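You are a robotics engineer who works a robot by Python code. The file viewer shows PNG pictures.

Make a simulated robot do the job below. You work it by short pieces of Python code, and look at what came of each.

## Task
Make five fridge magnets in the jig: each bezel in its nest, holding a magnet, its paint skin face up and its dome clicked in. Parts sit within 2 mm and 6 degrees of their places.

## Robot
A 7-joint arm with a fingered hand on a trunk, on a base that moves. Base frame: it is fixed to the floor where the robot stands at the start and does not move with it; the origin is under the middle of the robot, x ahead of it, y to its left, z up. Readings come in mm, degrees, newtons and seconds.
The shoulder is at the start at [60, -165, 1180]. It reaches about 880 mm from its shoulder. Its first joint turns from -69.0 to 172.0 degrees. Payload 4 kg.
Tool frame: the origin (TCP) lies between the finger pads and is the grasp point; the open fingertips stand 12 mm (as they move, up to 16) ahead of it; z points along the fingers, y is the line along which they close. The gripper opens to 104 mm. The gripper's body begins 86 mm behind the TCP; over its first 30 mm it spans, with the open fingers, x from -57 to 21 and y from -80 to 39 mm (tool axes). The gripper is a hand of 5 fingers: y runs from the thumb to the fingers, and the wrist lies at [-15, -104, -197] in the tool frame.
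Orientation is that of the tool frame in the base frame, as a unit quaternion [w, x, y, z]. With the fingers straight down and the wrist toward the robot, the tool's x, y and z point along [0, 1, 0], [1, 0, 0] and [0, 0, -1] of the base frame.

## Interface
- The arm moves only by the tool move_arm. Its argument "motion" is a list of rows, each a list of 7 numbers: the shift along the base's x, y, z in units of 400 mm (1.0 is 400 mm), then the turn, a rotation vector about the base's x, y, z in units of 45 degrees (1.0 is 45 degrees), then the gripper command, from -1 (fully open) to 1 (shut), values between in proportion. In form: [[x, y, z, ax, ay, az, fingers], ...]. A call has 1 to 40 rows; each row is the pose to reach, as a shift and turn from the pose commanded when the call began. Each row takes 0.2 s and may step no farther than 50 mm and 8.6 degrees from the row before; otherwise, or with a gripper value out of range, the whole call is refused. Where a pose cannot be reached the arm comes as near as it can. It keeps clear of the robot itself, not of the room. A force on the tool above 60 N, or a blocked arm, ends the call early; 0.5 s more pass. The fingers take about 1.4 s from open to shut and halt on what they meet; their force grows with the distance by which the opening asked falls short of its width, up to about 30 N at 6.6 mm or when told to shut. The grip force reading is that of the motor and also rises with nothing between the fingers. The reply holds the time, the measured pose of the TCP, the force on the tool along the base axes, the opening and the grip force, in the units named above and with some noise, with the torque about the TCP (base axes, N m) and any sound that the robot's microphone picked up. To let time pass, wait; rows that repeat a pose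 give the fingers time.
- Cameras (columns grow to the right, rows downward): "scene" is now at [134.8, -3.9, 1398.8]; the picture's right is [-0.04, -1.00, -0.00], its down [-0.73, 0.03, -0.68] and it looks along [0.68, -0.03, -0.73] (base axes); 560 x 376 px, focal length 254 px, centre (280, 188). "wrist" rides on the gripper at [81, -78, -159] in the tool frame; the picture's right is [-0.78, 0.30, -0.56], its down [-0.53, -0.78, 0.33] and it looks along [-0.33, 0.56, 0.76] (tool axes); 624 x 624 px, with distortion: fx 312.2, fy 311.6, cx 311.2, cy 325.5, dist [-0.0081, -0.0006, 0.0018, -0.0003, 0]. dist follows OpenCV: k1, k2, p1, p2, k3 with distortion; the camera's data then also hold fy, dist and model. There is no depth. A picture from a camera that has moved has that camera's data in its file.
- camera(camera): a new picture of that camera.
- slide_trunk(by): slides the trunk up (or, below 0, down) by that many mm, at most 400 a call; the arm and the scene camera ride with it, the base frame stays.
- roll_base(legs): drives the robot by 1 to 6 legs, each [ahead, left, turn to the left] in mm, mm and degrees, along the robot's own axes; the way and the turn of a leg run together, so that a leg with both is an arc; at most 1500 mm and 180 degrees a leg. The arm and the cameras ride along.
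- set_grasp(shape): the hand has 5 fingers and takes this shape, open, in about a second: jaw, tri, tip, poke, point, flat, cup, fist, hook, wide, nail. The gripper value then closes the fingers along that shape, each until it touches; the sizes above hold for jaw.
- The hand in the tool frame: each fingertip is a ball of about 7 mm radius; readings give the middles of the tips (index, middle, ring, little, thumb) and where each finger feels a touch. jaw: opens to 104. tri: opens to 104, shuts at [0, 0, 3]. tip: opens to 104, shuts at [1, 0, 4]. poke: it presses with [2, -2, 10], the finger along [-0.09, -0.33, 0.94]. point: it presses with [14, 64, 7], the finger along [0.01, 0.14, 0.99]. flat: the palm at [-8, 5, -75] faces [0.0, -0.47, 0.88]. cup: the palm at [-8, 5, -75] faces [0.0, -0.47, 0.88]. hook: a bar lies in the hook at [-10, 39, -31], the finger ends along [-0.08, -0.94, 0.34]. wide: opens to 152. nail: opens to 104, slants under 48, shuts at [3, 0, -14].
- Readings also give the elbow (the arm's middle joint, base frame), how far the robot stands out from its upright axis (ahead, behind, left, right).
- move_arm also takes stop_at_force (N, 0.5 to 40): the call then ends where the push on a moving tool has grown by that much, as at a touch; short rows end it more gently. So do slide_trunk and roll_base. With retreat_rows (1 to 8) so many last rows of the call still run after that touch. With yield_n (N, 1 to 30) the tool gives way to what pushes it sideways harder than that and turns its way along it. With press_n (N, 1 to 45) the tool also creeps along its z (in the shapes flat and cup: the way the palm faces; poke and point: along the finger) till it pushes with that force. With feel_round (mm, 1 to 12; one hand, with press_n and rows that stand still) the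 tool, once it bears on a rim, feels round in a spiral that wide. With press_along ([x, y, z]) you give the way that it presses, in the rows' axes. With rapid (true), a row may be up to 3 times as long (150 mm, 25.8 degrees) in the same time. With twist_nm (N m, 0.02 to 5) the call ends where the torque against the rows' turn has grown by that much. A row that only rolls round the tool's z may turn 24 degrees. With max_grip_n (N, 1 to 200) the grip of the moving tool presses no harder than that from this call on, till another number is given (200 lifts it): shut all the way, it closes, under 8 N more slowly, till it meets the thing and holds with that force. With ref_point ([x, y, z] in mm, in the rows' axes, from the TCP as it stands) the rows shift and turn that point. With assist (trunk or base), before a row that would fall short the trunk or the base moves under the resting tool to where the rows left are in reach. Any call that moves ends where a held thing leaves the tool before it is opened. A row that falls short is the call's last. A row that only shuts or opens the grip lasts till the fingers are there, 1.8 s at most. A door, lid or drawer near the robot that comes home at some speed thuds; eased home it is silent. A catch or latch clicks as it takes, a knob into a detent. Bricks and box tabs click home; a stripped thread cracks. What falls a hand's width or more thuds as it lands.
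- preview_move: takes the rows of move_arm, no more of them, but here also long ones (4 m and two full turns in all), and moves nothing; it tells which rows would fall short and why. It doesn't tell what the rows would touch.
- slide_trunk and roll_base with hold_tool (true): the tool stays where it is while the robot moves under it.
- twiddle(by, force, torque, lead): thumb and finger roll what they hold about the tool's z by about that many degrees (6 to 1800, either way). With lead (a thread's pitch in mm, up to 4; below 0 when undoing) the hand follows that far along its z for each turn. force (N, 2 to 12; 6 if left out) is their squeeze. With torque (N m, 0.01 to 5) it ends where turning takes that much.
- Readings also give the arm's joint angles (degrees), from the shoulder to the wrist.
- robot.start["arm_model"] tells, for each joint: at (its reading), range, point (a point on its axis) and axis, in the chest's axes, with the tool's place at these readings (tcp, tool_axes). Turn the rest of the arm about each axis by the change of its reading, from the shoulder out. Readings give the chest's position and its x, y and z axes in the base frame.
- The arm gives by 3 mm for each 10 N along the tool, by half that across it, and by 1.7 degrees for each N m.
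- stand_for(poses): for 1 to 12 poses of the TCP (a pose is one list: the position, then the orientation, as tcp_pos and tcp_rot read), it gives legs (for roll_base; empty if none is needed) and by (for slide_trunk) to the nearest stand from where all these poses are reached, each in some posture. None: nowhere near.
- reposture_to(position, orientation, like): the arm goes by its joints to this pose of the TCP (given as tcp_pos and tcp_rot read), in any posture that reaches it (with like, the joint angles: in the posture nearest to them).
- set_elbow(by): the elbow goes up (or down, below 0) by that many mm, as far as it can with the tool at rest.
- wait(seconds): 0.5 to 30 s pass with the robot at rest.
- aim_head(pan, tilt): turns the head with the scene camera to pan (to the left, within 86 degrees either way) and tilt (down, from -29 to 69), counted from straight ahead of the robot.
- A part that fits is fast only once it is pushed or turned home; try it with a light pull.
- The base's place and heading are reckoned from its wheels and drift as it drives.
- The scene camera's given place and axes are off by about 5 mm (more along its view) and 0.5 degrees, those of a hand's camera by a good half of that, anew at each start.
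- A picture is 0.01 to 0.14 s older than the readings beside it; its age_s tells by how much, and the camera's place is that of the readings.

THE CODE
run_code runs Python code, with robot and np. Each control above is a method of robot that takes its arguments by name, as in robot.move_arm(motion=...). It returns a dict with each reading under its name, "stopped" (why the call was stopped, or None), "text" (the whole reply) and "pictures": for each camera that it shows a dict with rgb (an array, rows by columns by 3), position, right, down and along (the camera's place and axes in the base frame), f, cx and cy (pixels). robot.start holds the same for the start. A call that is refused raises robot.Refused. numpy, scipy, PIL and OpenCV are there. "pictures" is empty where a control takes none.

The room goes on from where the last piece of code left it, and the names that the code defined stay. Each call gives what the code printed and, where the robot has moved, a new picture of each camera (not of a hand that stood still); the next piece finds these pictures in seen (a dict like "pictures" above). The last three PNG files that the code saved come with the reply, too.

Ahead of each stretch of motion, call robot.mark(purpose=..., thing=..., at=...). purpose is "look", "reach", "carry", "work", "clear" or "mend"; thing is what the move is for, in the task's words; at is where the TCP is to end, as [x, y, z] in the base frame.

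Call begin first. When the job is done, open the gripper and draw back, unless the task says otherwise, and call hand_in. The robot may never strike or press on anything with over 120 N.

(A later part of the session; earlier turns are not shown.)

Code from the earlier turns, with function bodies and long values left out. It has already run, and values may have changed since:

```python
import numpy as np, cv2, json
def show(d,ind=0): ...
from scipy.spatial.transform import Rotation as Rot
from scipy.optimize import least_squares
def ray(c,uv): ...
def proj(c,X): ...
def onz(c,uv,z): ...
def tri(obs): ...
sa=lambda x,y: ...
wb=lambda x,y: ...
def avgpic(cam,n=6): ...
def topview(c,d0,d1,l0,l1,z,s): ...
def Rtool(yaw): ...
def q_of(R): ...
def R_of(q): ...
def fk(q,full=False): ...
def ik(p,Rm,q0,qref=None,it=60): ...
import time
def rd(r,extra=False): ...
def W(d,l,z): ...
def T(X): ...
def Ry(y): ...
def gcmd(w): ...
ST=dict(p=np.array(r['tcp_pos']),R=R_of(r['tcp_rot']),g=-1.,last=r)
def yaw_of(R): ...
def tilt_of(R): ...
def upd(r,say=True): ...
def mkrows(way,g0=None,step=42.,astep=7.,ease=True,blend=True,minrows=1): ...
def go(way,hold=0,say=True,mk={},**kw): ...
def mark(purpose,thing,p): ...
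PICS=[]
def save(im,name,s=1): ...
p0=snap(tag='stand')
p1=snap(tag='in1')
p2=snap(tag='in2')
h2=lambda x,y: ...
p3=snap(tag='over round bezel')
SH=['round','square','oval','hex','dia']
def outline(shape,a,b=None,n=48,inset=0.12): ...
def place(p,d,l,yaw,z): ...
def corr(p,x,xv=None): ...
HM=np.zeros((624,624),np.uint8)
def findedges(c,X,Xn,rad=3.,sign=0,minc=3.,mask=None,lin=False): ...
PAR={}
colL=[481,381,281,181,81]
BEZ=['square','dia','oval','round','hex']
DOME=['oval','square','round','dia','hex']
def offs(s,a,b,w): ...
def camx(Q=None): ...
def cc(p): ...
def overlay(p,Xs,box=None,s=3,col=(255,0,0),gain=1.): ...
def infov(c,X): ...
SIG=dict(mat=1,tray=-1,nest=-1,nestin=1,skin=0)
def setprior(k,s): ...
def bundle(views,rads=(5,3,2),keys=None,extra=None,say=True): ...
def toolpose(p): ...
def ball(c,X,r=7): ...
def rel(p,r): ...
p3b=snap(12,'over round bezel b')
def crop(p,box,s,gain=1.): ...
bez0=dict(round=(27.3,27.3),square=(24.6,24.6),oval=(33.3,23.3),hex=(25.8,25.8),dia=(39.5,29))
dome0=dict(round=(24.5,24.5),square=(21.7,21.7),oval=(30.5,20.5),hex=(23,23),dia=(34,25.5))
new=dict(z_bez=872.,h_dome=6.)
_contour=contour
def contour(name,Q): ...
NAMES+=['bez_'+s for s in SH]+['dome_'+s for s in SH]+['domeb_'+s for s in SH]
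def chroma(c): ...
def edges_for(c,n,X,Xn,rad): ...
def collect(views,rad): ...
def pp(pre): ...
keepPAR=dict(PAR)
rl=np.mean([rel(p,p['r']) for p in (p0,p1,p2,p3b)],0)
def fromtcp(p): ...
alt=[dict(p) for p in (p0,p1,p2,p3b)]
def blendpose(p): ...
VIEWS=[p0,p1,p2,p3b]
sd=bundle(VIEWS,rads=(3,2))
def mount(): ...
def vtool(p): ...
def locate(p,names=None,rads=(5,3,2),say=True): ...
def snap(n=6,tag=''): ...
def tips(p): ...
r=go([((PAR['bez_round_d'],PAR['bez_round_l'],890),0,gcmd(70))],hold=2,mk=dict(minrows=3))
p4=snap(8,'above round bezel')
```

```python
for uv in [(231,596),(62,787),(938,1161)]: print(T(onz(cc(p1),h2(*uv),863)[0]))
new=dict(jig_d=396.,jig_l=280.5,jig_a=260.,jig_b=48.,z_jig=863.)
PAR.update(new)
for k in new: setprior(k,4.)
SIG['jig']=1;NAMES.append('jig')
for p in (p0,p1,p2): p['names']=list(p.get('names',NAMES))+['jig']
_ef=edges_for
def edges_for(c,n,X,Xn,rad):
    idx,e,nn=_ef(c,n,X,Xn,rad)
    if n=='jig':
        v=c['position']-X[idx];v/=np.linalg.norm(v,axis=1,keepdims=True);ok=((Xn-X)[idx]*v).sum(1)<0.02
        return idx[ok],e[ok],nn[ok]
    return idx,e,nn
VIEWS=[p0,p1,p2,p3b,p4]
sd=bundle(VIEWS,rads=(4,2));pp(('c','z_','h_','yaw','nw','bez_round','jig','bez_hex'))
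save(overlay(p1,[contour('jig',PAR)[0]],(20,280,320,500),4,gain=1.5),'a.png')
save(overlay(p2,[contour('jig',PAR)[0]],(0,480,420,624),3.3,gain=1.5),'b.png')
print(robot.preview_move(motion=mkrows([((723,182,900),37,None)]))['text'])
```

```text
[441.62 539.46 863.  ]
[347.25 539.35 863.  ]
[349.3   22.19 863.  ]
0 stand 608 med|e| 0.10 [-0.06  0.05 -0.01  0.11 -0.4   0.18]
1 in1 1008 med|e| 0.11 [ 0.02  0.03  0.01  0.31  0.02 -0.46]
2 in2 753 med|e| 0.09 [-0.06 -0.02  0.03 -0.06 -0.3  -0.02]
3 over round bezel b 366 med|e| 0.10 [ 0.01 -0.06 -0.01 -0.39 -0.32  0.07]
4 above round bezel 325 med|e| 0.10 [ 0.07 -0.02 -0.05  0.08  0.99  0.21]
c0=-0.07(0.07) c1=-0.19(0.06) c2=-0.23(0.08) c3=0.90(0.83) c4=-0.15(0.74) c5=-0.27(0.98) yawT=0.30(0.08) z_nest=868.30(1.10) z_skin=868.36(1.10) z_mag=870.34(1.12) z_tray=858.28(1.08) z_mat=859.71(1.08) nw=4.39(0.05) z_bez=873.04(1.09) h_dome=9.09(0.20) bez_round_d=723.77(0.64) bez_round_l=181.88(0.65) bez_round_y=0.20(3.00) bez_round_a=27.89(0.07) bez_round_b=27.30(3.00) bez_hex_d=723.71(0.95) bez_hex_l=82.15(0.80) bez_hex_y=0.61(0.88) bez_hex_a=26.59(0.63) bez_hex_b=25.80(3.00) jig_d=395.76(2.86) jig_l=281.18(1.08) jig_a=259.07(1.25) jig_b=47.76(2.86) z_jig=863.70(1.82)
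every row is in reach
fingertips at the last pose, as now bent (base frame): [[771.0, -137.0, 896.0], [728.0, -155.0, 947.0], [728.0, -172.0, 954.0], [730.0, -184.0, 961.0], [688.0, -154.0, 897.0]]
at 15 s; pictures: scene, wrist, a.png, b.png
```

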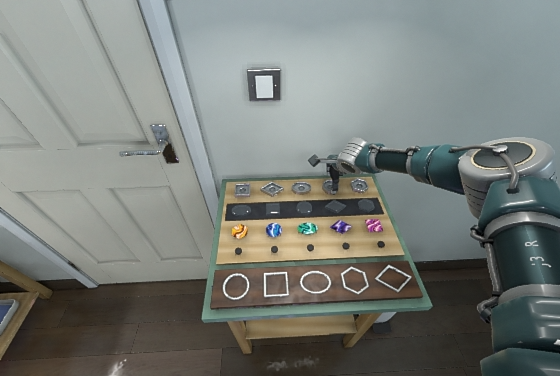

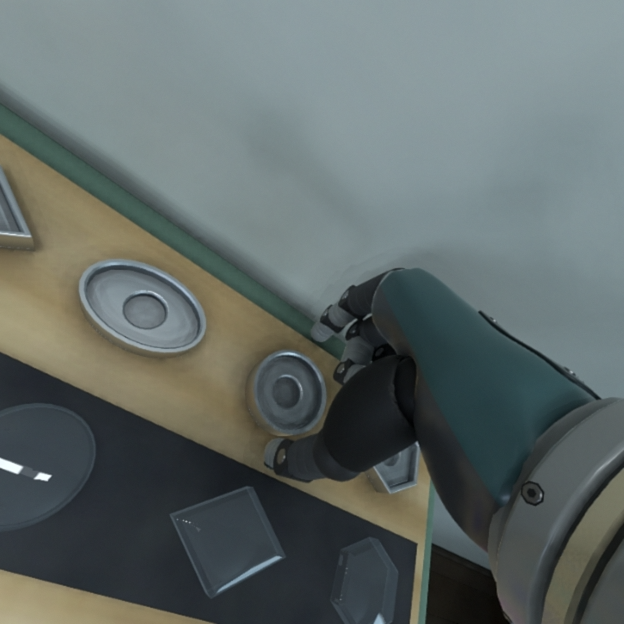

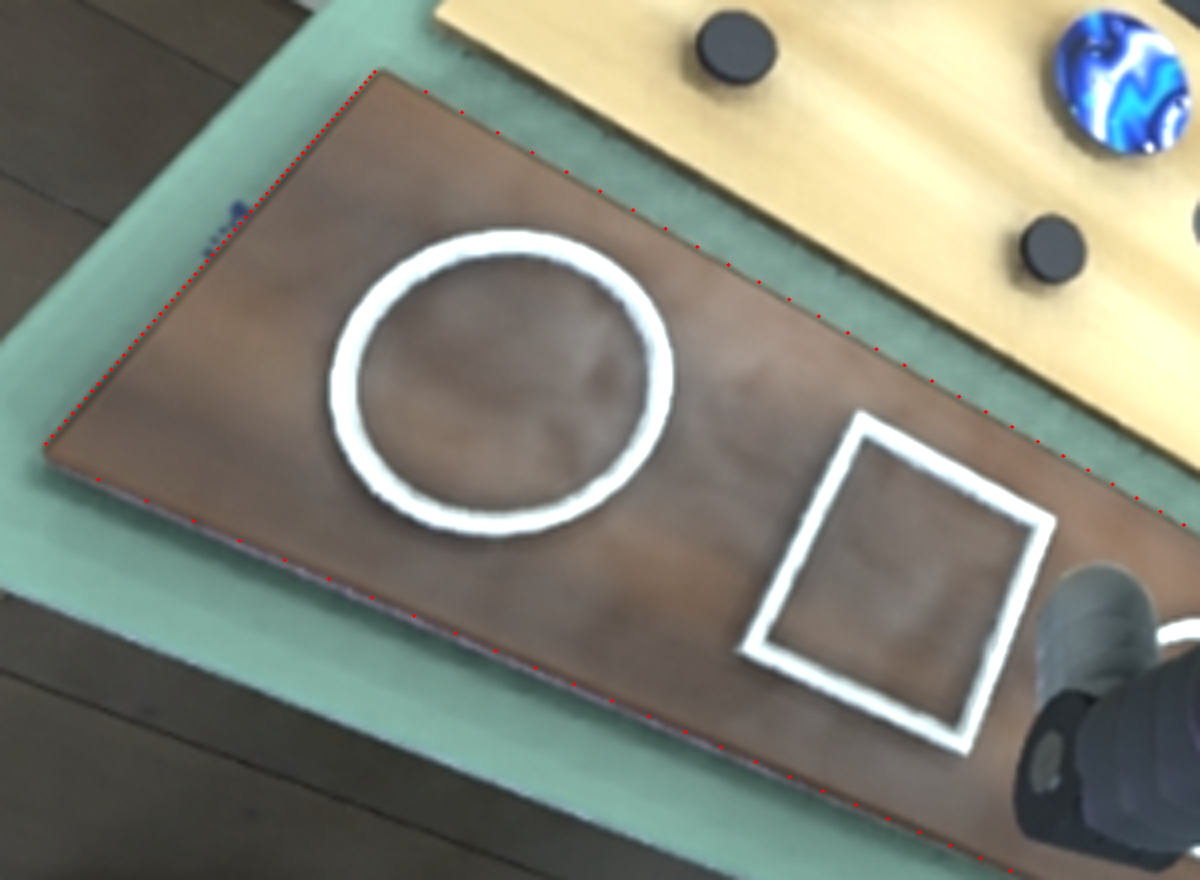

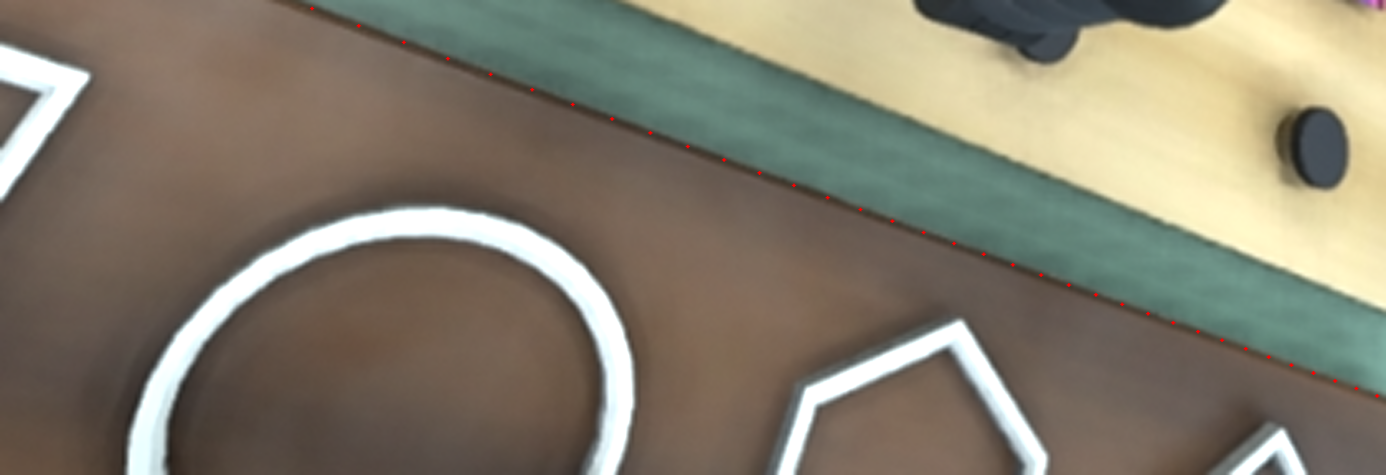

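```python
def look(tag='',n=6,names=None,say=True):
    p=snap(n,tag);t,Rm=locate(p,names,say=say);ST['p']=t;ST['R']=Rot.from_matrix(Rm);return p
t,Rm=locate(p4);ST['p']=t;ST['R']=Rot.from_matrix(Rm)
def gone(*ns):
    for n in ns:
        if n in NAMES: NAMES.remove(n)
tgt=(PAR['bez_round_d']-.1,PAR['bez_round_l']+.3,874.1)
r=go([(tgt,.3,gcmd(64))],mk=dict(minrows=3))
p5=look('at round bezel')
save(overlay(p5,[ball(cc(p5),x) for x in tips(p5)[::4]]+[contour('bez_round',PAR)[0]],box=(200,280,400,510),s=5,gain=1.5),'a.png')
print(tgt)
```

```text
seen tool [724.74 183.03 889.66] yaw 0.11 tilt [-0.03 -0.22] n 325 med 0.10 xv [ 0.08 -0.02 -0.05  0.08  0.99  0.21]
t 16.2 stop: None | tcp [722.67 181.22 873.8 ] yaw 0.14 tilt [-0.01  0.41] F [-0.13  0.05 -0.2 ] w 66.8 g 0.0 tips [0.0, 38.8, 4.4] [-0.7, -40.5, 3.7]
   >> joints allow a turn about the tool's z of: [70.0, 0.0]
seen tool [722.67 182.38 874.2 ] yaw 0.12 tilt [-0.07  0.38] n 292 med 0.13 xv [ 0.01 -0.01  0.02 -0.8  -0.37 -0.08]
(np.float64(723.6681845246194), np.float64(182.17778352923835), 874.1)
at 16 s; pictures: scene, wrist, a.png
```

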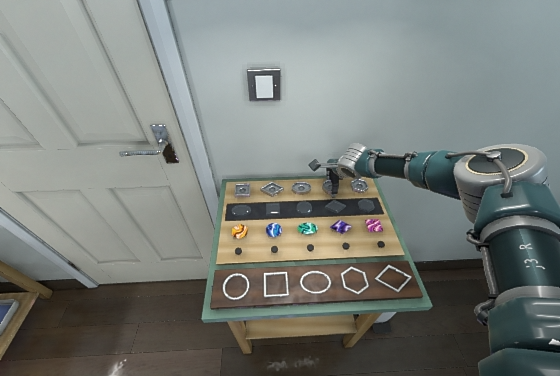

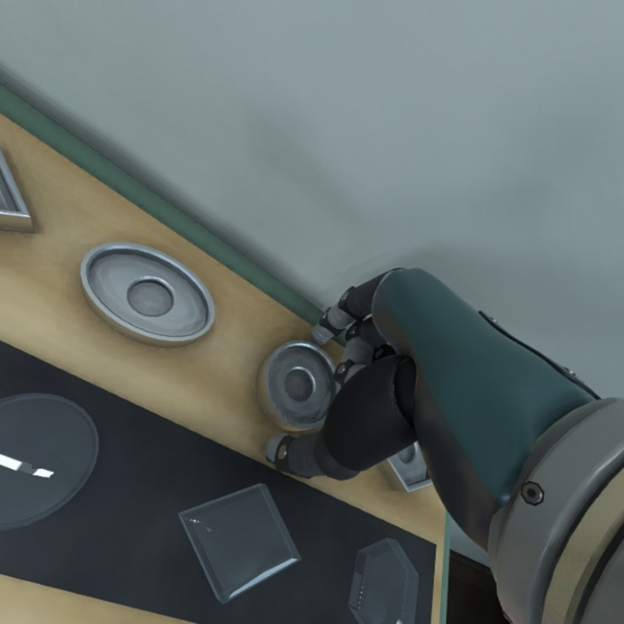

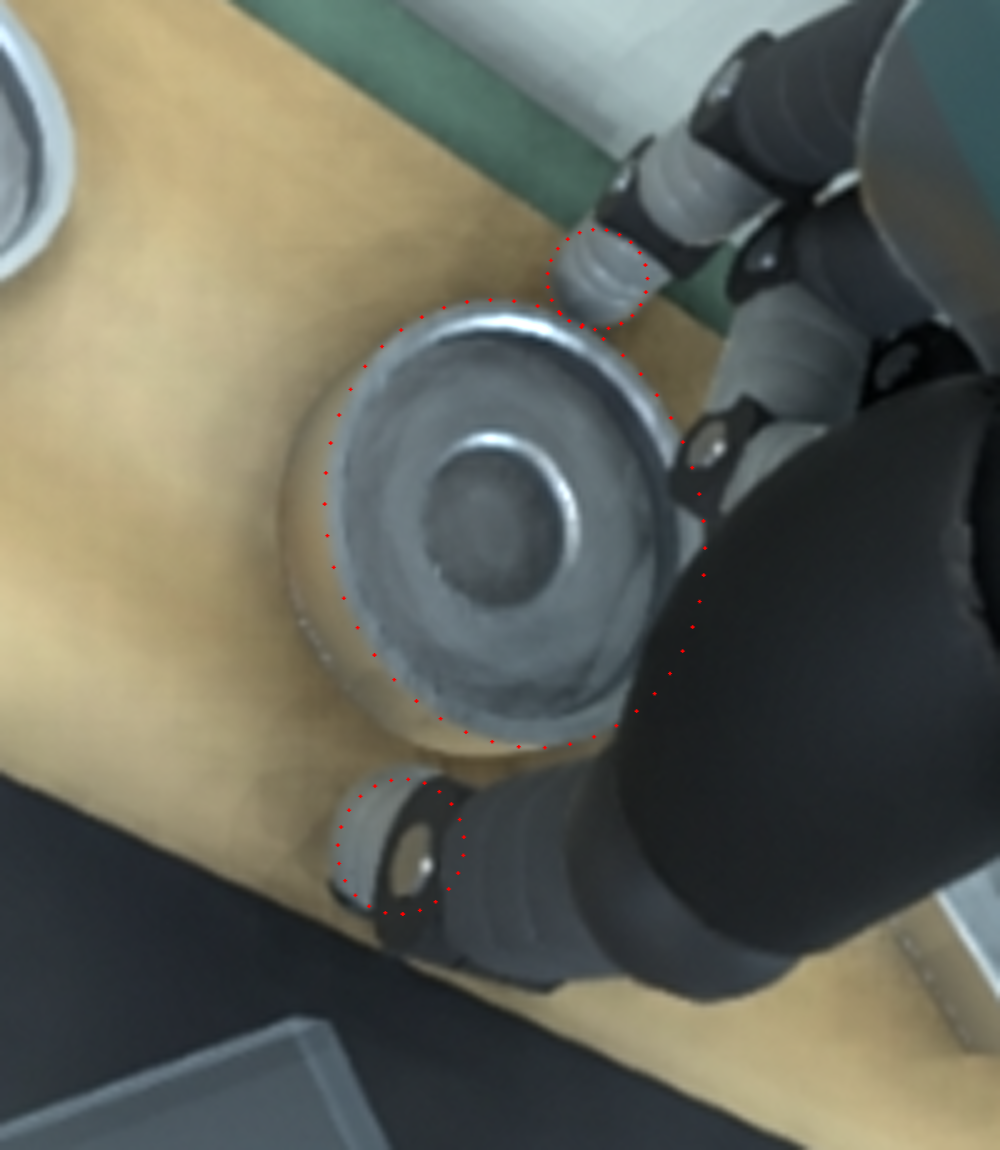

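```python
def shut(tgt=None,force=10,hold=0):
    d=np.zeros(3) if tgt is None else (W(*tgt)-ST['p'])/400
    rows=[]
    if tgt is not None: rows.append([*map(float,d),0.,0.,0.,ST['g']])
    rows+= [[*map(float,d),0.,0.,0.,1.]]*(1+hold)
    r=robot.move_arm(motion=rows,max_grip_n=force);ST['g']=1.;return upd(r)
r=shut((723.9,182.3,874.2),10)
gone('bez_round')
p6=look('gripped round bezel')
def fitpart(p,name,z=None,keys=('d','l','y'),zkey=None,init=None,rads=(5,3,2),mask=None,zsig=.01):
    """fit place of one part in a picture; returns dict of its parameters"""
    Q=dict(PAR);k=name.split('_')[0];base=name
    zkey=zkey or {'bez':'z_bez','skin':'z_skin','dome':'z_mat'}.get(k,'z_mag')
    ks=[base+'_'+a for a in keys if base+'_'+a in Q]+[zkey]
    if z is not None: Q[zkey]=z
    if init is not None: Q.update(zip(ks,init))
    x0=np.array([Q[a] for a in ks]);c=cc(p)
    if mask is not None: c['mask']=mask
    ns=[name]+([name.replace('dome','domeb')] if k=='dome' else [])
    for rad in rads:
        ob=[(n,)+edges_for(c,n,*contour(n,Q),rad) for n in ns]
        def res(x,raw=False):
            Q.update(zip(ks,x));e=np.concatenate([((proj(c,contour(n,Q)[0][i])-e)*nn).sum(1) for n,i,e,nn in ob if len(i)])
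            if raw: return e
            e=e/.3;return np.r_[np.sign(e)*np.sqrt(np.log1p(e*e)),(x-x0)/np.r_[[5.]*(len(ks)-1),zsig]]
        x=least_squares(res,[Q[a] for a in ks]).x;e=res(x,True)
    print(name,'fit',x,'n',len(e),'med %.2f'%np.median(abs(e)))
    return Q
Q=fitpart(p6,'bez_round')
save(overlay(p6,[ball(cc(p6),x) for x in tips(p6)[::4]]+[contour('bez_round',Q)[0]],box=(200,280,400,510),s=5,gain=1.5),'a.png')
```

```text
t 17.9 stop: None | tcp [722.65 182.21 874.7 ] yaw 0.14 tilt [-0.04  0.16] F [-0.05 -0.36 -0.3 ] w 48.2 g 10.3 tips [-0.5, 30.5, 3.9] [-0.2, -34.6, 2.7]
   >> touch: [[0.1, 27.3, 4.1], -, -, -, [-0.2, -28.5, 3.4]]
   >> joints allow a turn about the tool's z of: [70.0, 0.0]
seen tool [724.45 182.12 874.19] yaw 0.10 tilt [-0.01  0.31] n 264 med 0.12 xv [ 0.08 -0.02  0.09  0.44 -0.36  0.94]
bez_round fit [723.76 181.91  -3.91 873.04] n 21 med 0.07
at 18 s; pictures: scene, wrist, a.png
```

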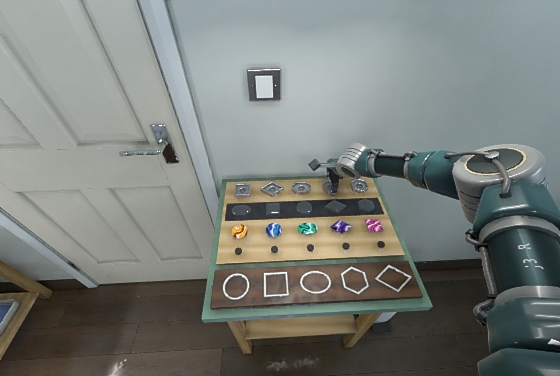

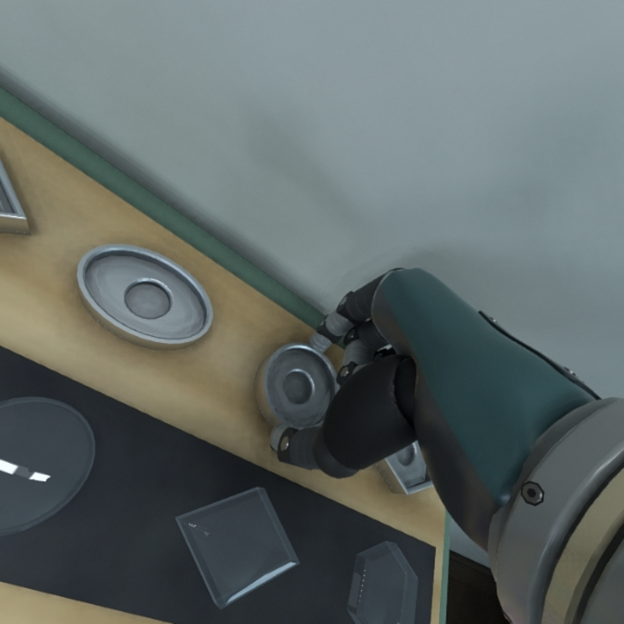

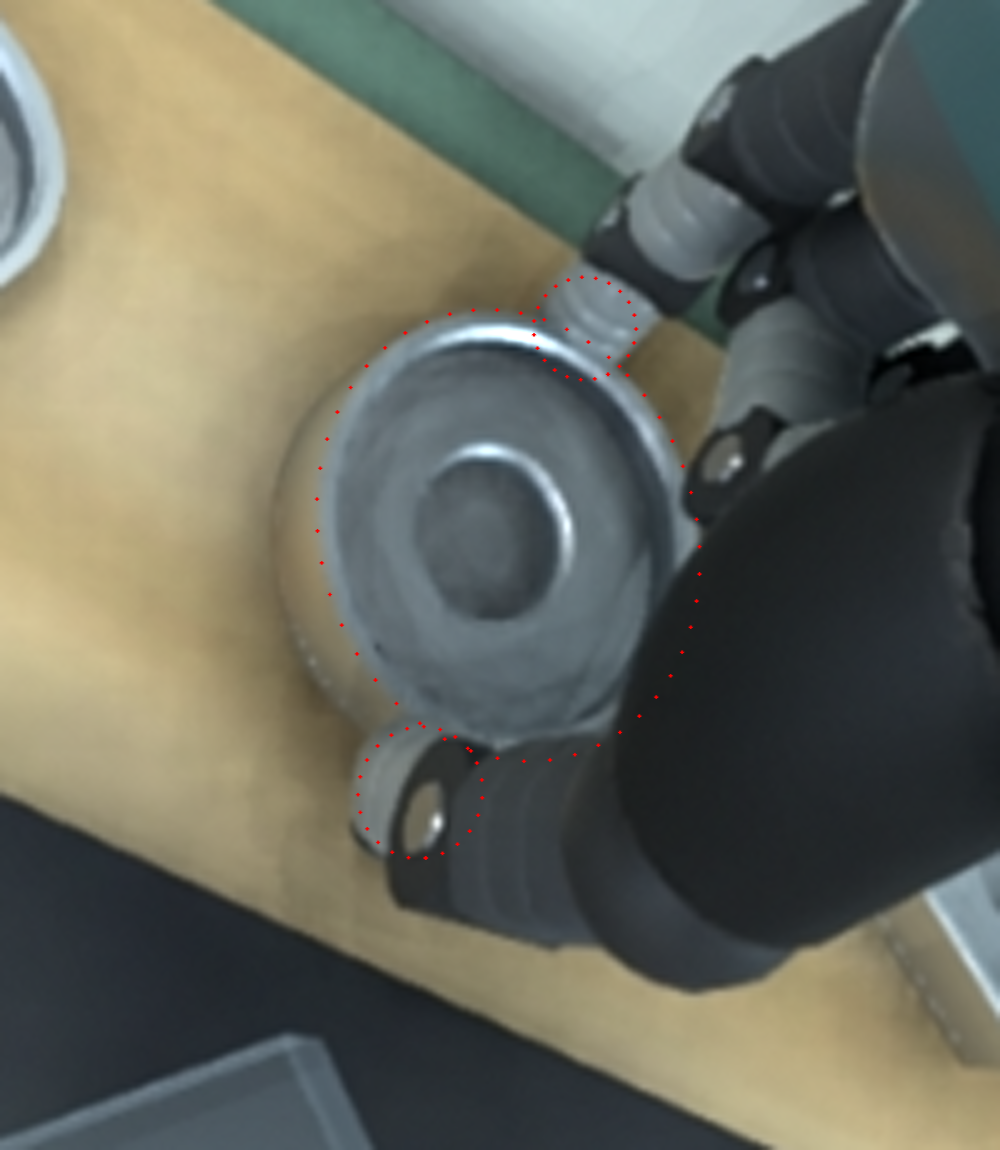

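```python
def inhand(p,Q,name):
    k=name.split('_')[0];z=Q[{'bez':'z_bez','skin':'z_skin','dome':'z_mat'}.get(k,'z_mag')]
    t,Rm=vtool(p);o=Rm.T@(W(Q[name+'_d'],Q[name+'_l'],z)-t);y=Q.get(name+'_y',0)-yaw_of(Rot.from_matrix(Rm))
    return o,y
HOLD=inhand(p6,Q,'bez_round');print(HOLD)
def nest(s): return np.array([PAR['nest_%s_d'%s],PAR['nest_%s_l'%s]])
n=nest('round');here=T(ST['p'])
mark('carry','round bezel',(n[0],n[1],880))
r=go([((here[0],here[1],915),None,1),((n[0]+.7,n[1]+.2,915),.3,1),((n[0]+.7,n[1]+.2,891),.3,1)])
p7=look('round bezel over nest')
def heldfit(p,name,hold,**kw):
    t,Rm=vtool(p);X=T(t+Rm@hold[0]);y=hold[1]+yaw_of(Rot.from_matrix(Rm))
    init=[X[0],X[1]]+([y] if name+'_y' in PAR else [])+[X[2]];print('expected',np.array(init))
    return fitpart(p,name,init=init,**kw)
Q=heldfit(p7,'bez_round',HOLD)
print('nest',n)
save(overlay(p7,[contour('bez_round',Q)[0],contour('nest_round',PAR)[0],contour('nestin_round',PAR)[0]],box=(200,280,400,510),s=5,gain=1.5),'a.png')
```

```text
(array([-0.21, -0.7 ,  1.15]), np.float64(-4.008390549222591))
t 21.8 stop: None | tcp [396.48 480.97 890.5 ] yaw 0.55 tilt [ 0.19 -0.12] F [-0.91 -0.65 -1.4 ] w 47.5 g 10.2 tips [-0.5, 30.5, 3.9] [-0.5, -34.1, 3.1]
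   >> touch: [[-0.2, 26.9, 3.4], -, -, -, [-1.4, -27.9, 3.5]]
   >> joints allow a turn about the tool's z of: [70.0, -360.0]
seen tool [396.21 481.06 889.81] yaw 0.51 tilt [ 0.2  -0.08] n 503 med 0.20 xv [ 0.07  0.    0.07 -0.43  0.3   0.61]
expected [395.52 480.84  -3.5  888.66]
bez_round fit [395.77 480.75  -3.62 888.66] n 11 med 0.32
nest [394.69 480.58]
at 22 s; pictures: scene, wrist, a.png
```

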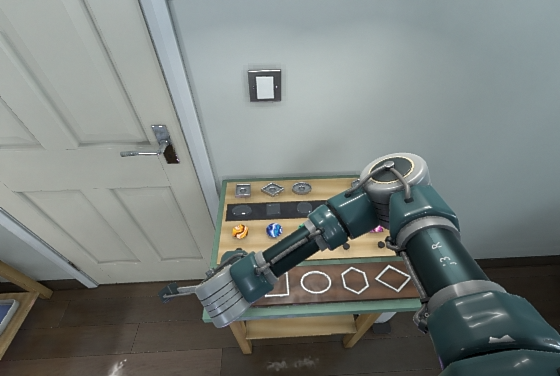

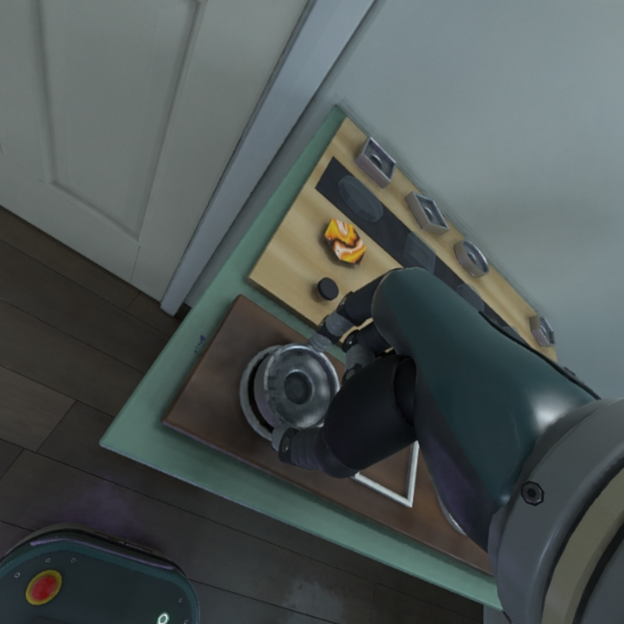

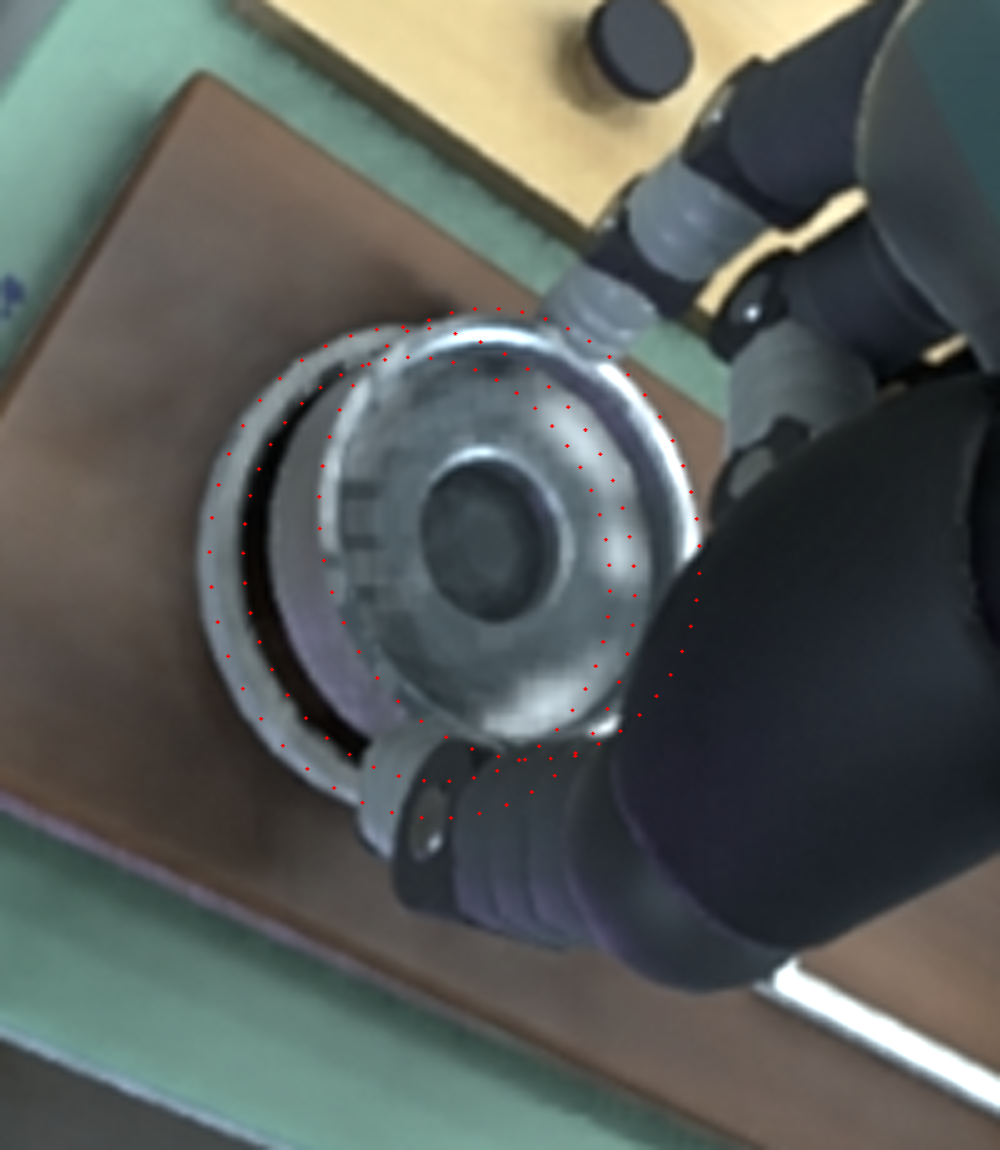

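```python
_ef2=edges_for
def facing(c,X,Xn):
    v=c['position']-X;v/=np.linalg.norm(v,axis=1,keepdims=True);return ((Xn-X)*v).sum(1)
def edges_for(c,n,X,Xn,rad):
    idx,e,nn=_ef2(c,n,X,Xn,rad);k=n.split('_')[0]
    if k in('nest','nestin'):
        f=facing(c,X[idx],Xn[idx])*(1 if k=='nest' else -1);ok=f<.12
        return idx[ok],e[ok],nn[ok]
    if k=='tray':
        ok=facing(c,X[idx],Xn[idx])<.3
        return idx[ok],e[ok],nn[ok]
    return idx,e,nn
def hullmask(p,Xs,grow=3,base=None):
    m=(p.get('mask',HM) if base is None else base).copy();c=cc(p)
    X=np.vstack(Xs)
    if not infov(c,X).all(): return m
    h=cv2.convexHull(np.round(proj(c,X)).astype(np.int32));t=np.zeros_like(m);cv2.fillConvexPoly(t,h,1)
    return m|cv2.dilate(t,np.ones((2*grow+1,2*grow+1),np.uint8))
X=contour('bez_round',Q)[0];p7['mask']=hullmask(p7,[X,X-[0,0,15]],2)
VIEWS=[p0,p1,p2,p3b,p4,p7]
t0=time.time();sd=bundle(VIEWS,rads=(2.5,2));print(time.time()-t0)
pp(('c','z_','h_','yaw','nw','jig'))
for s in SH: pp('nest_'+s)
locate(p7);locate(p6)
Q6=fitpart(p6,'bez_round');HOLD=inhand(p6,Q6,'bez_round');print(HOLD)
t,Rm=vtool(p7);X=T(t+Rm@HOLD[0]);print(X,nest('round'))
Q=dict(PAR);Q.update(bez_round_d=X[0],bez_round_l=X[1],z_bez=X[2])
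X=contour('bez_round',Q)[0]
save(overlay(p7,[X,X-[0,0,14.7],contour('nest_round',PAR)[0],contour('nestin_round',PAR)[0]],box=(220,320,360,470),s=8,gain=1.5),'a.png')
```

```text
0 stand 471 med|e| 0.09 [-0.04  0.03  0.02  0.23 -0.17  0.24]
1 in1 844 med|e| 0.07 [ 0.02  0.03  0.02  0.38  0.01 -0.54]
2 in2 720 med|e| 0.09 [-0.06 -0.04  0.    0.16 -0.36 -0.12]
3 over round bezel b 323 med|e| 0.10 [ 0.   -0.05 -0.03 -0.35 -0.35 -0.04]
4 above round bezel 326 med|e| 0.10 [ 0.07 -0.03 -0.07  0.16  0.95  0.11]
5 round bezel over nest 473 med|e| 0.14 [ 0.    0.04  0.04 -0.52 -0.09  0.35]
39.51654624938965
c0=-0.06(0.07) c1=-0.19(0.06) c2=-0.21(0.07) c3=0.86(0.82) c4=-0.15(0.74) c5=-0.14(0.97) yawT=0.30(0.07) z_nest=868.57(1.09) z_skin=868.43(1.08) z_mag=870.39(1.11) z_tray=858.35(1.08) z_mat=859.78(1.07) nw=4.17(0.08) z_bez=873.13(1.08) h_dome=9.31(0.17) jig_d=395.96(2.85) jig_l=280.68(0.77) jig_a=259.74(0.70) jig_b=47.96(2.85) z_jig=862.95(1.30)
nest_round_d=394.94(0.65) nest_round_l=480.62(0.65) nest_round_a=32.46(0.07) nest_round_b=34.00(3.00)
nest_square_d=395.26(0.62) nest_square_l=380.51(0.64) nest_square_a=30.01(0.08) nest_square_b=31.00(3.00)
nest_oval_d=396.29(0.65) nest_oval_l=280.21(0.64) nest_oval_a=38.38(0.12) nest_oval_b=28.04(0.24)
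nest_hex_d=396.29(0.63) nest_hex_l=180.39(0.68) nest_hex_a=31.35(0.11) nest_hex_b=32.00(3.00)
nest_dia_d=396.63(0.69) nest_dia_l=79.98(0.77) nest_dia_a=48.86(0.57) nest_dia_b=35.91(0.38)
seen tool [396.21 481.19 890.09] yaw 0.49 tilt [ 0.16 -0.14] n 473 med 0.14 xv [ 0.01  0.04  0.04 -0.52 -0.07  0.38]
seen tool [724.43 182.1  874.31] yaw 0.11 tilt [-0.02  0.29] n 266 med 0.11 xv [ 0.07 -0.02  0.07  0.52 -0.41  0.85]
bez_round fit [723.75 181.83  -2.58 873.13] n 21 med 0.16
(array([-0.28, -0.67,  1.17]), np.float64(-2.6876958238398245))
[395.54 480.91 888.91] [394.94 480.62]
at 22 s; pictures: a.png
```

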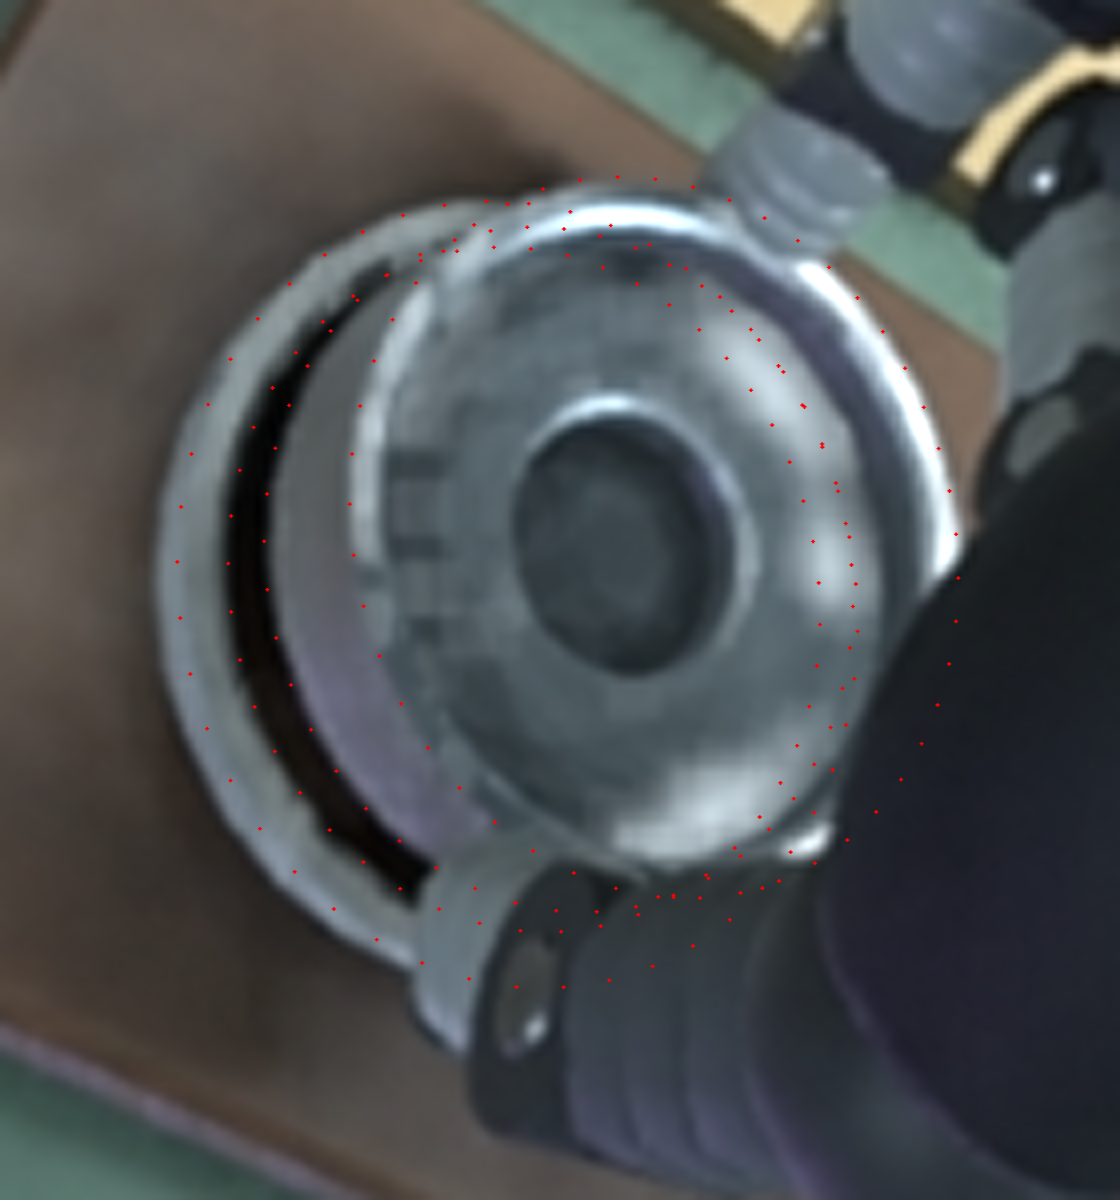

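```python
def setpose(p):
    t,Rm=vtool(p);ST['p']=t;ST['R']=Rot.from_matrix(Rm)
def lower(dl,zs,yaw=None,force=3,g=None,**kw):
    """go to table xy dl within the first rows, then down through heights zs"""
    d=W(dl[0],dl[1],0)-ST['p']*[1,1,0];rv=np.zeros(3) if yaw is None else np.degrees((Ry(yaw)*ST['R'].inv()).as_rotvec())
    g=ST['g'] if g is None else g
    rows=[[float(d[0]/400),float(d[1]/400),float((z-ST['p'][2])/400),*map(float,rv/45),float(g)] for z in zs]
    if force: kw['stop_at_force']=force
    r=robot.move_arm(motion=rows,**kw);ST['g']=g;return upd(r)
setpose(p7)
here=T(ST['p'])
r=lower((here[0]-.4,here[1]-.3),[888,886,*np.arange(885,876.9,-1.)],force=3)
p8=snap(6,'round bezel lowered');p8['mask']=p7['mask'];locate(p8);setpose(p8)
t,Rm=vtool(p8);X=T(t+Rm@HOLD[0]);print(X,nest('round'))
Q.update(bez_round_d=X[0],bez_round_l=X[1],z_bez=X[2]);X=contour('bez_round',Q)[0]
save(overlay(p8,[X,contour('nest_round',PAR)[0]],box=(220,320,360,470),s=8,gain=1.5),'a.png')
```

```text
t 24.6 stop: stopped in row 11: the force on the tool changed by as much as was asked; the commanded pose now lies on the row's line, as far along as the tool got | tcp [395.55 479.43 881.  ] yaw 0.55 tilt [ 0.19 -0.12] F [ 0.59  0.17 -0.3 ] w 47.3 g 10.2 tips [-0.5, 30.5, 3.9] [0.6, -33.0, 3.6]
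   >> touch: [[-0.2, 27.2, 3.9], -, -, -, [0.2, -28.2, 3.1]]
   >> joints allow a turn about the tool's z of: [70.0, -360.0]
   >> stopped in row 11: the force on the tool changed by as much as was asked; the commanded pose now lies on the row's line, as far along as the tool got
seen tool [395.34 480.5  880.77] yaw 0.49 tilt [ 0.16 -0.13] n 478 med 0.16 xv [ 0.03  0.03  0.04 -0.58  0.09 -0.4 ]
[394.67 480.22 879.6 ] [394.94 480.62]
at 25 s; pictures: scene, wrist, a.png
```

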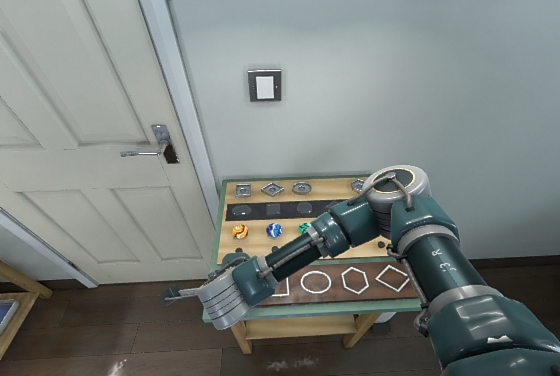

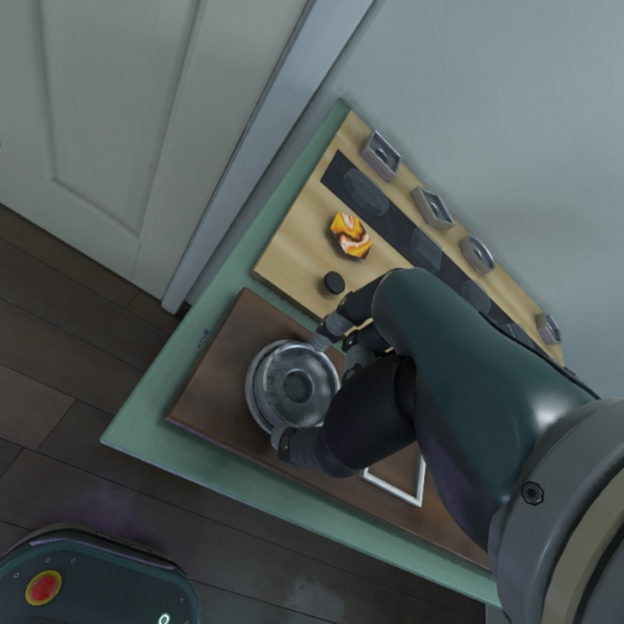

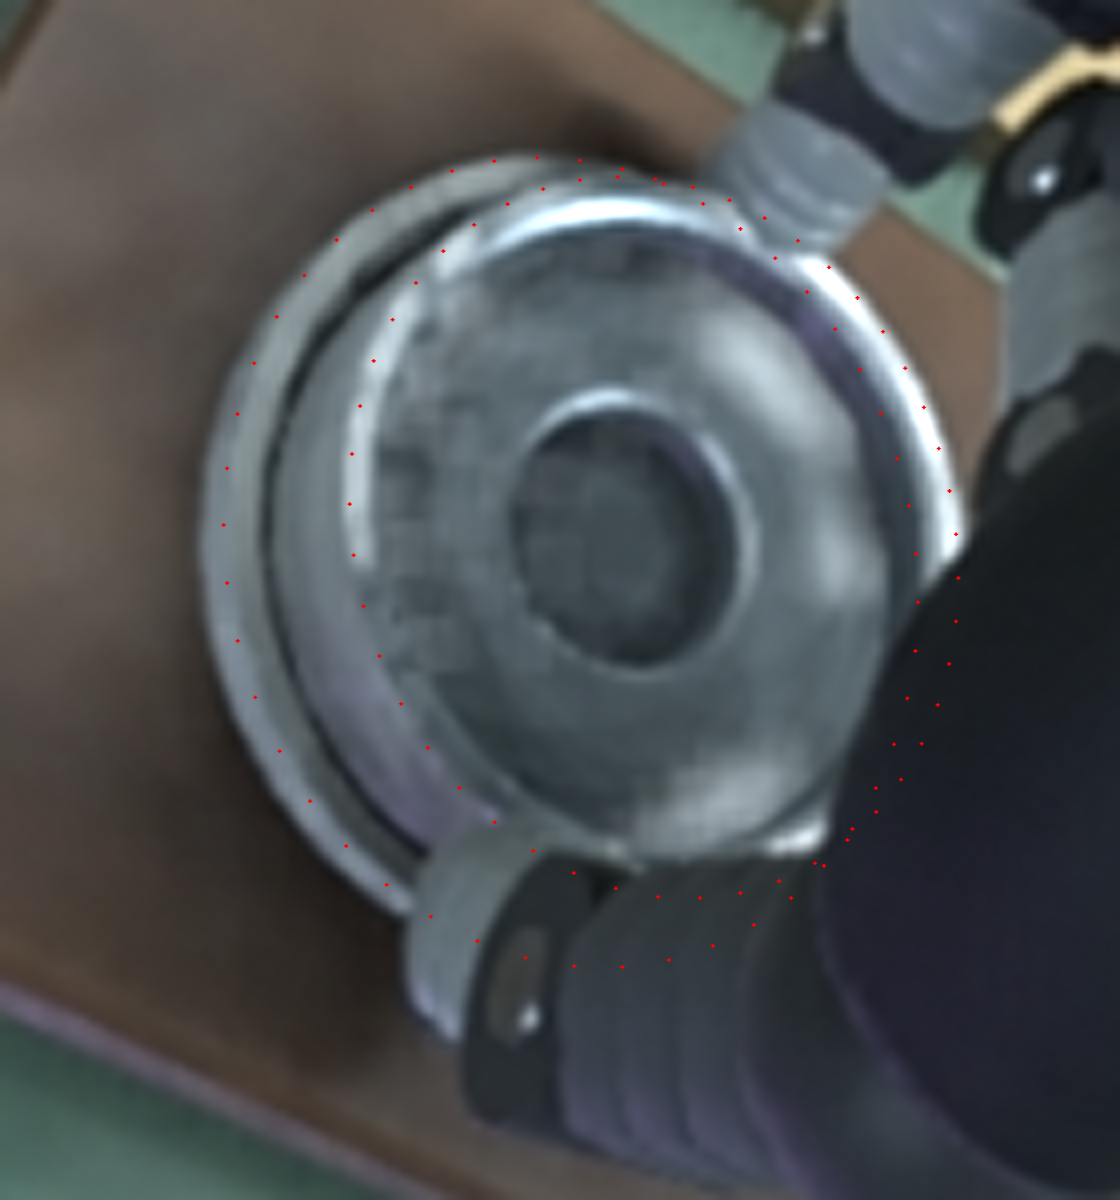

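```python
def release_go(wopen,way,up=915,**kw):
    here=T(ST['p']);g=gcmd(wopen)
    rows=[[0.,0,0,0,0,0,g]]+mkrows([((here[0],here[1],up),None,g)]+way,g0=g)
    r=robot.move_arm(motion=rows,**kw);ST['g']=rows[-1][6];return upd(r)
def part(n): return np.array([PAR[n+'_d'],PAR[n+'_l']])
def toolxy(target,yaw,off):
    """TCP xy such that tool-frame offset off lies over target"""
    return target-T(Ry(yaw).as_matrix()@np.r_[off[:2],0])[:2]
FILLED={}
def view(tag,held=None,n=6):
    p=snap(n,tag)
    m=HM.copy()
    for s,z in FILLED.items():
        o,_=outline(s,PAR['bez_%s_a'%s],PAR['bez_%s_b'%s],48,0);X=place(o,*nest(s),.3,z)
        m=hullmask(p,[X,X*[1,1,0]+[0,0,866]],2,m)
    if held is not None:
        t,Rm=vtool(p);a=np.linspace(0,2*np.pi,24);k=np.c_[np.cos(a)*held[0],np.sin(a)*held[1]]
        m=hullmask(p,[t+np.c_[k,np.full(24,z)]@Rm.T for z in held[2:]],2,m)
    p['mask']=m;locate(p);setpose(p);return p
def hover_show(p,names,Q=None,box=(200,280,400,510),fn='a.png',extra=[]):
    save(overlay(p,[contour(n,Q or PAR)[0] for n in names]+extra,box=box,s=5,gain=1.5),fn)
PIN=np.array([-.3,-.6])
FILLED['round']=879.
b=toolxy(part('bez_square'),.3,PIN)
here=T(ST['p']);mark('clear','round bezel',(here[0],here[1],910))
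r=release_go(68,[],up=900)
mark('reach','square bezel',(b[0],b[1],874))
r=go([((b[0]-20,b[1],912),.3,gcmd(63)),((b[0],b[1],890),.3,gcmd(63))])
p=view('above square bezel');Q=fitpart(p,'bez_square');hover_show(p,['bez_square'],Q)
```

```text
t 26.6 stop: None | tcp [394.96 479.04 899.  ] yaw 0.55 tilt [ 0.19 -0.12] F [0.72 0.12 0.9 ] w 70.3 g 0.1 tips [-0.5, 41.3, 4.0] [0.1, -42.2, 3.5]
   >> joints allow a turn about the tool's z of: [70.0, -360.0]
t 29.7 stop: None | tcp [721.08 486.2  891.1 ] yaw 0.14 tilt [-0.47 -0.11] F [0.   0.22 0.2 ] w 65.2 g 0.1 tips [-0.3, 38.9, 3.6] [-0.6, -38.2, 3.1]
   >> joints allow a turn about the tool's z of: [20.0, -40.0]
seen tool [721.88 486.77 889.47] yaw 0.17 tilt [-0.51 -0.09] n 266 med 0.17 xv [ 0.01 -0.03  0.   -0.52  0.44  1.53]
bez_square fit [722.15 482.06   0.14 873.13] n 28 med 0.07
at 30 s; pictures: scene, wrist, a.png
```

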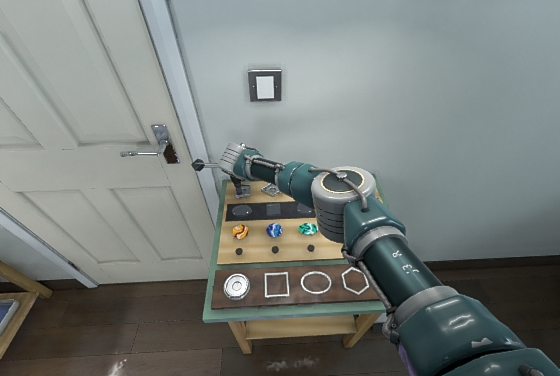

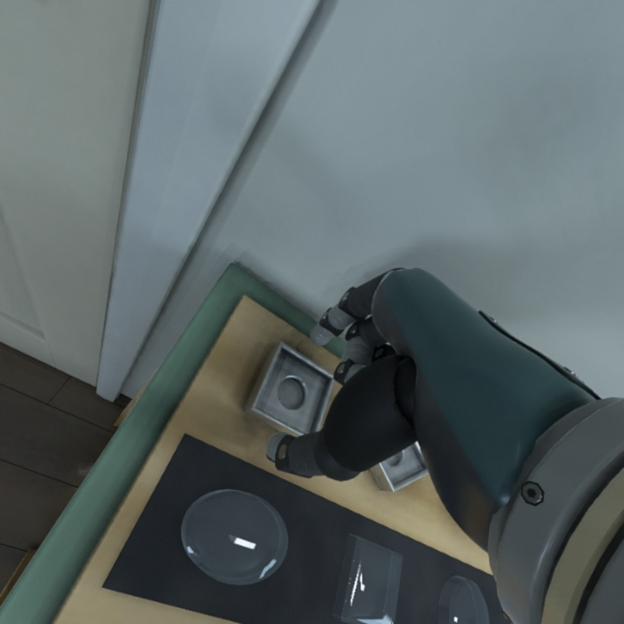

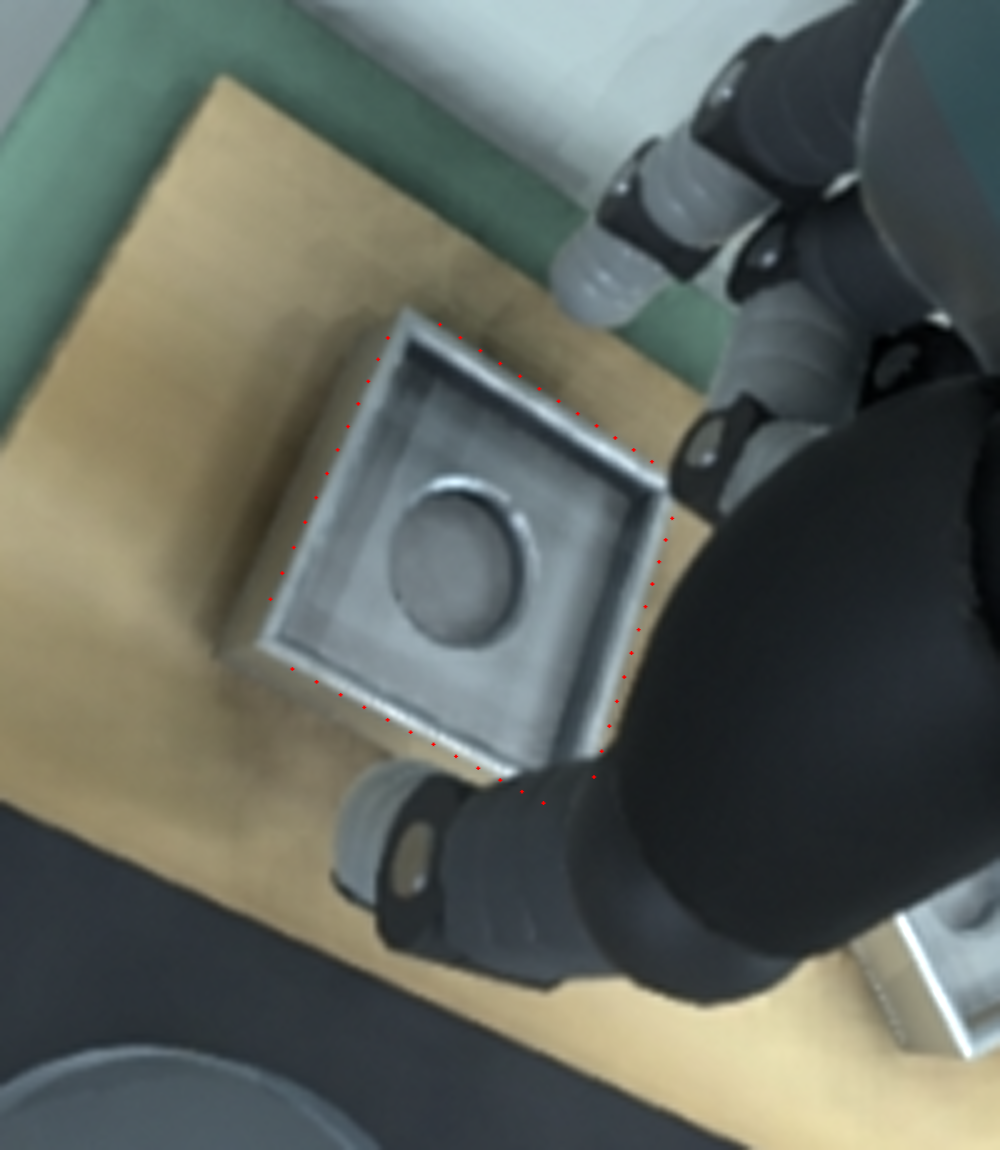

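```python
import re
def cmdpose():
    f=np.array(ST['last']['fingertips']);acc=[]
    for k in range(5):
        o=(k-2)*.2
        tx=robot.preview_move(motion=[[o/400,o/400,o/400,0,0,0,ST['g']]])['text']
        acc.append(np.array(json.loads(tx.split('(base frame): ')[1].split('\n')[0]))-o)
    B=np.mean(acc,0)
    Rm=ST['R'].as_matrix()
    return (B-f@Rm.T)[[0,4]].mean(0)
print('cmd',T(cmdpose()),'seen',T(ST['p']),'asked',b)
```

```text
cmd [721.86 483.85 891.55] seen [721.88 486.77 889.47] asked [722.1  482.59]
at 30 s; pictures: scene, wrist
```

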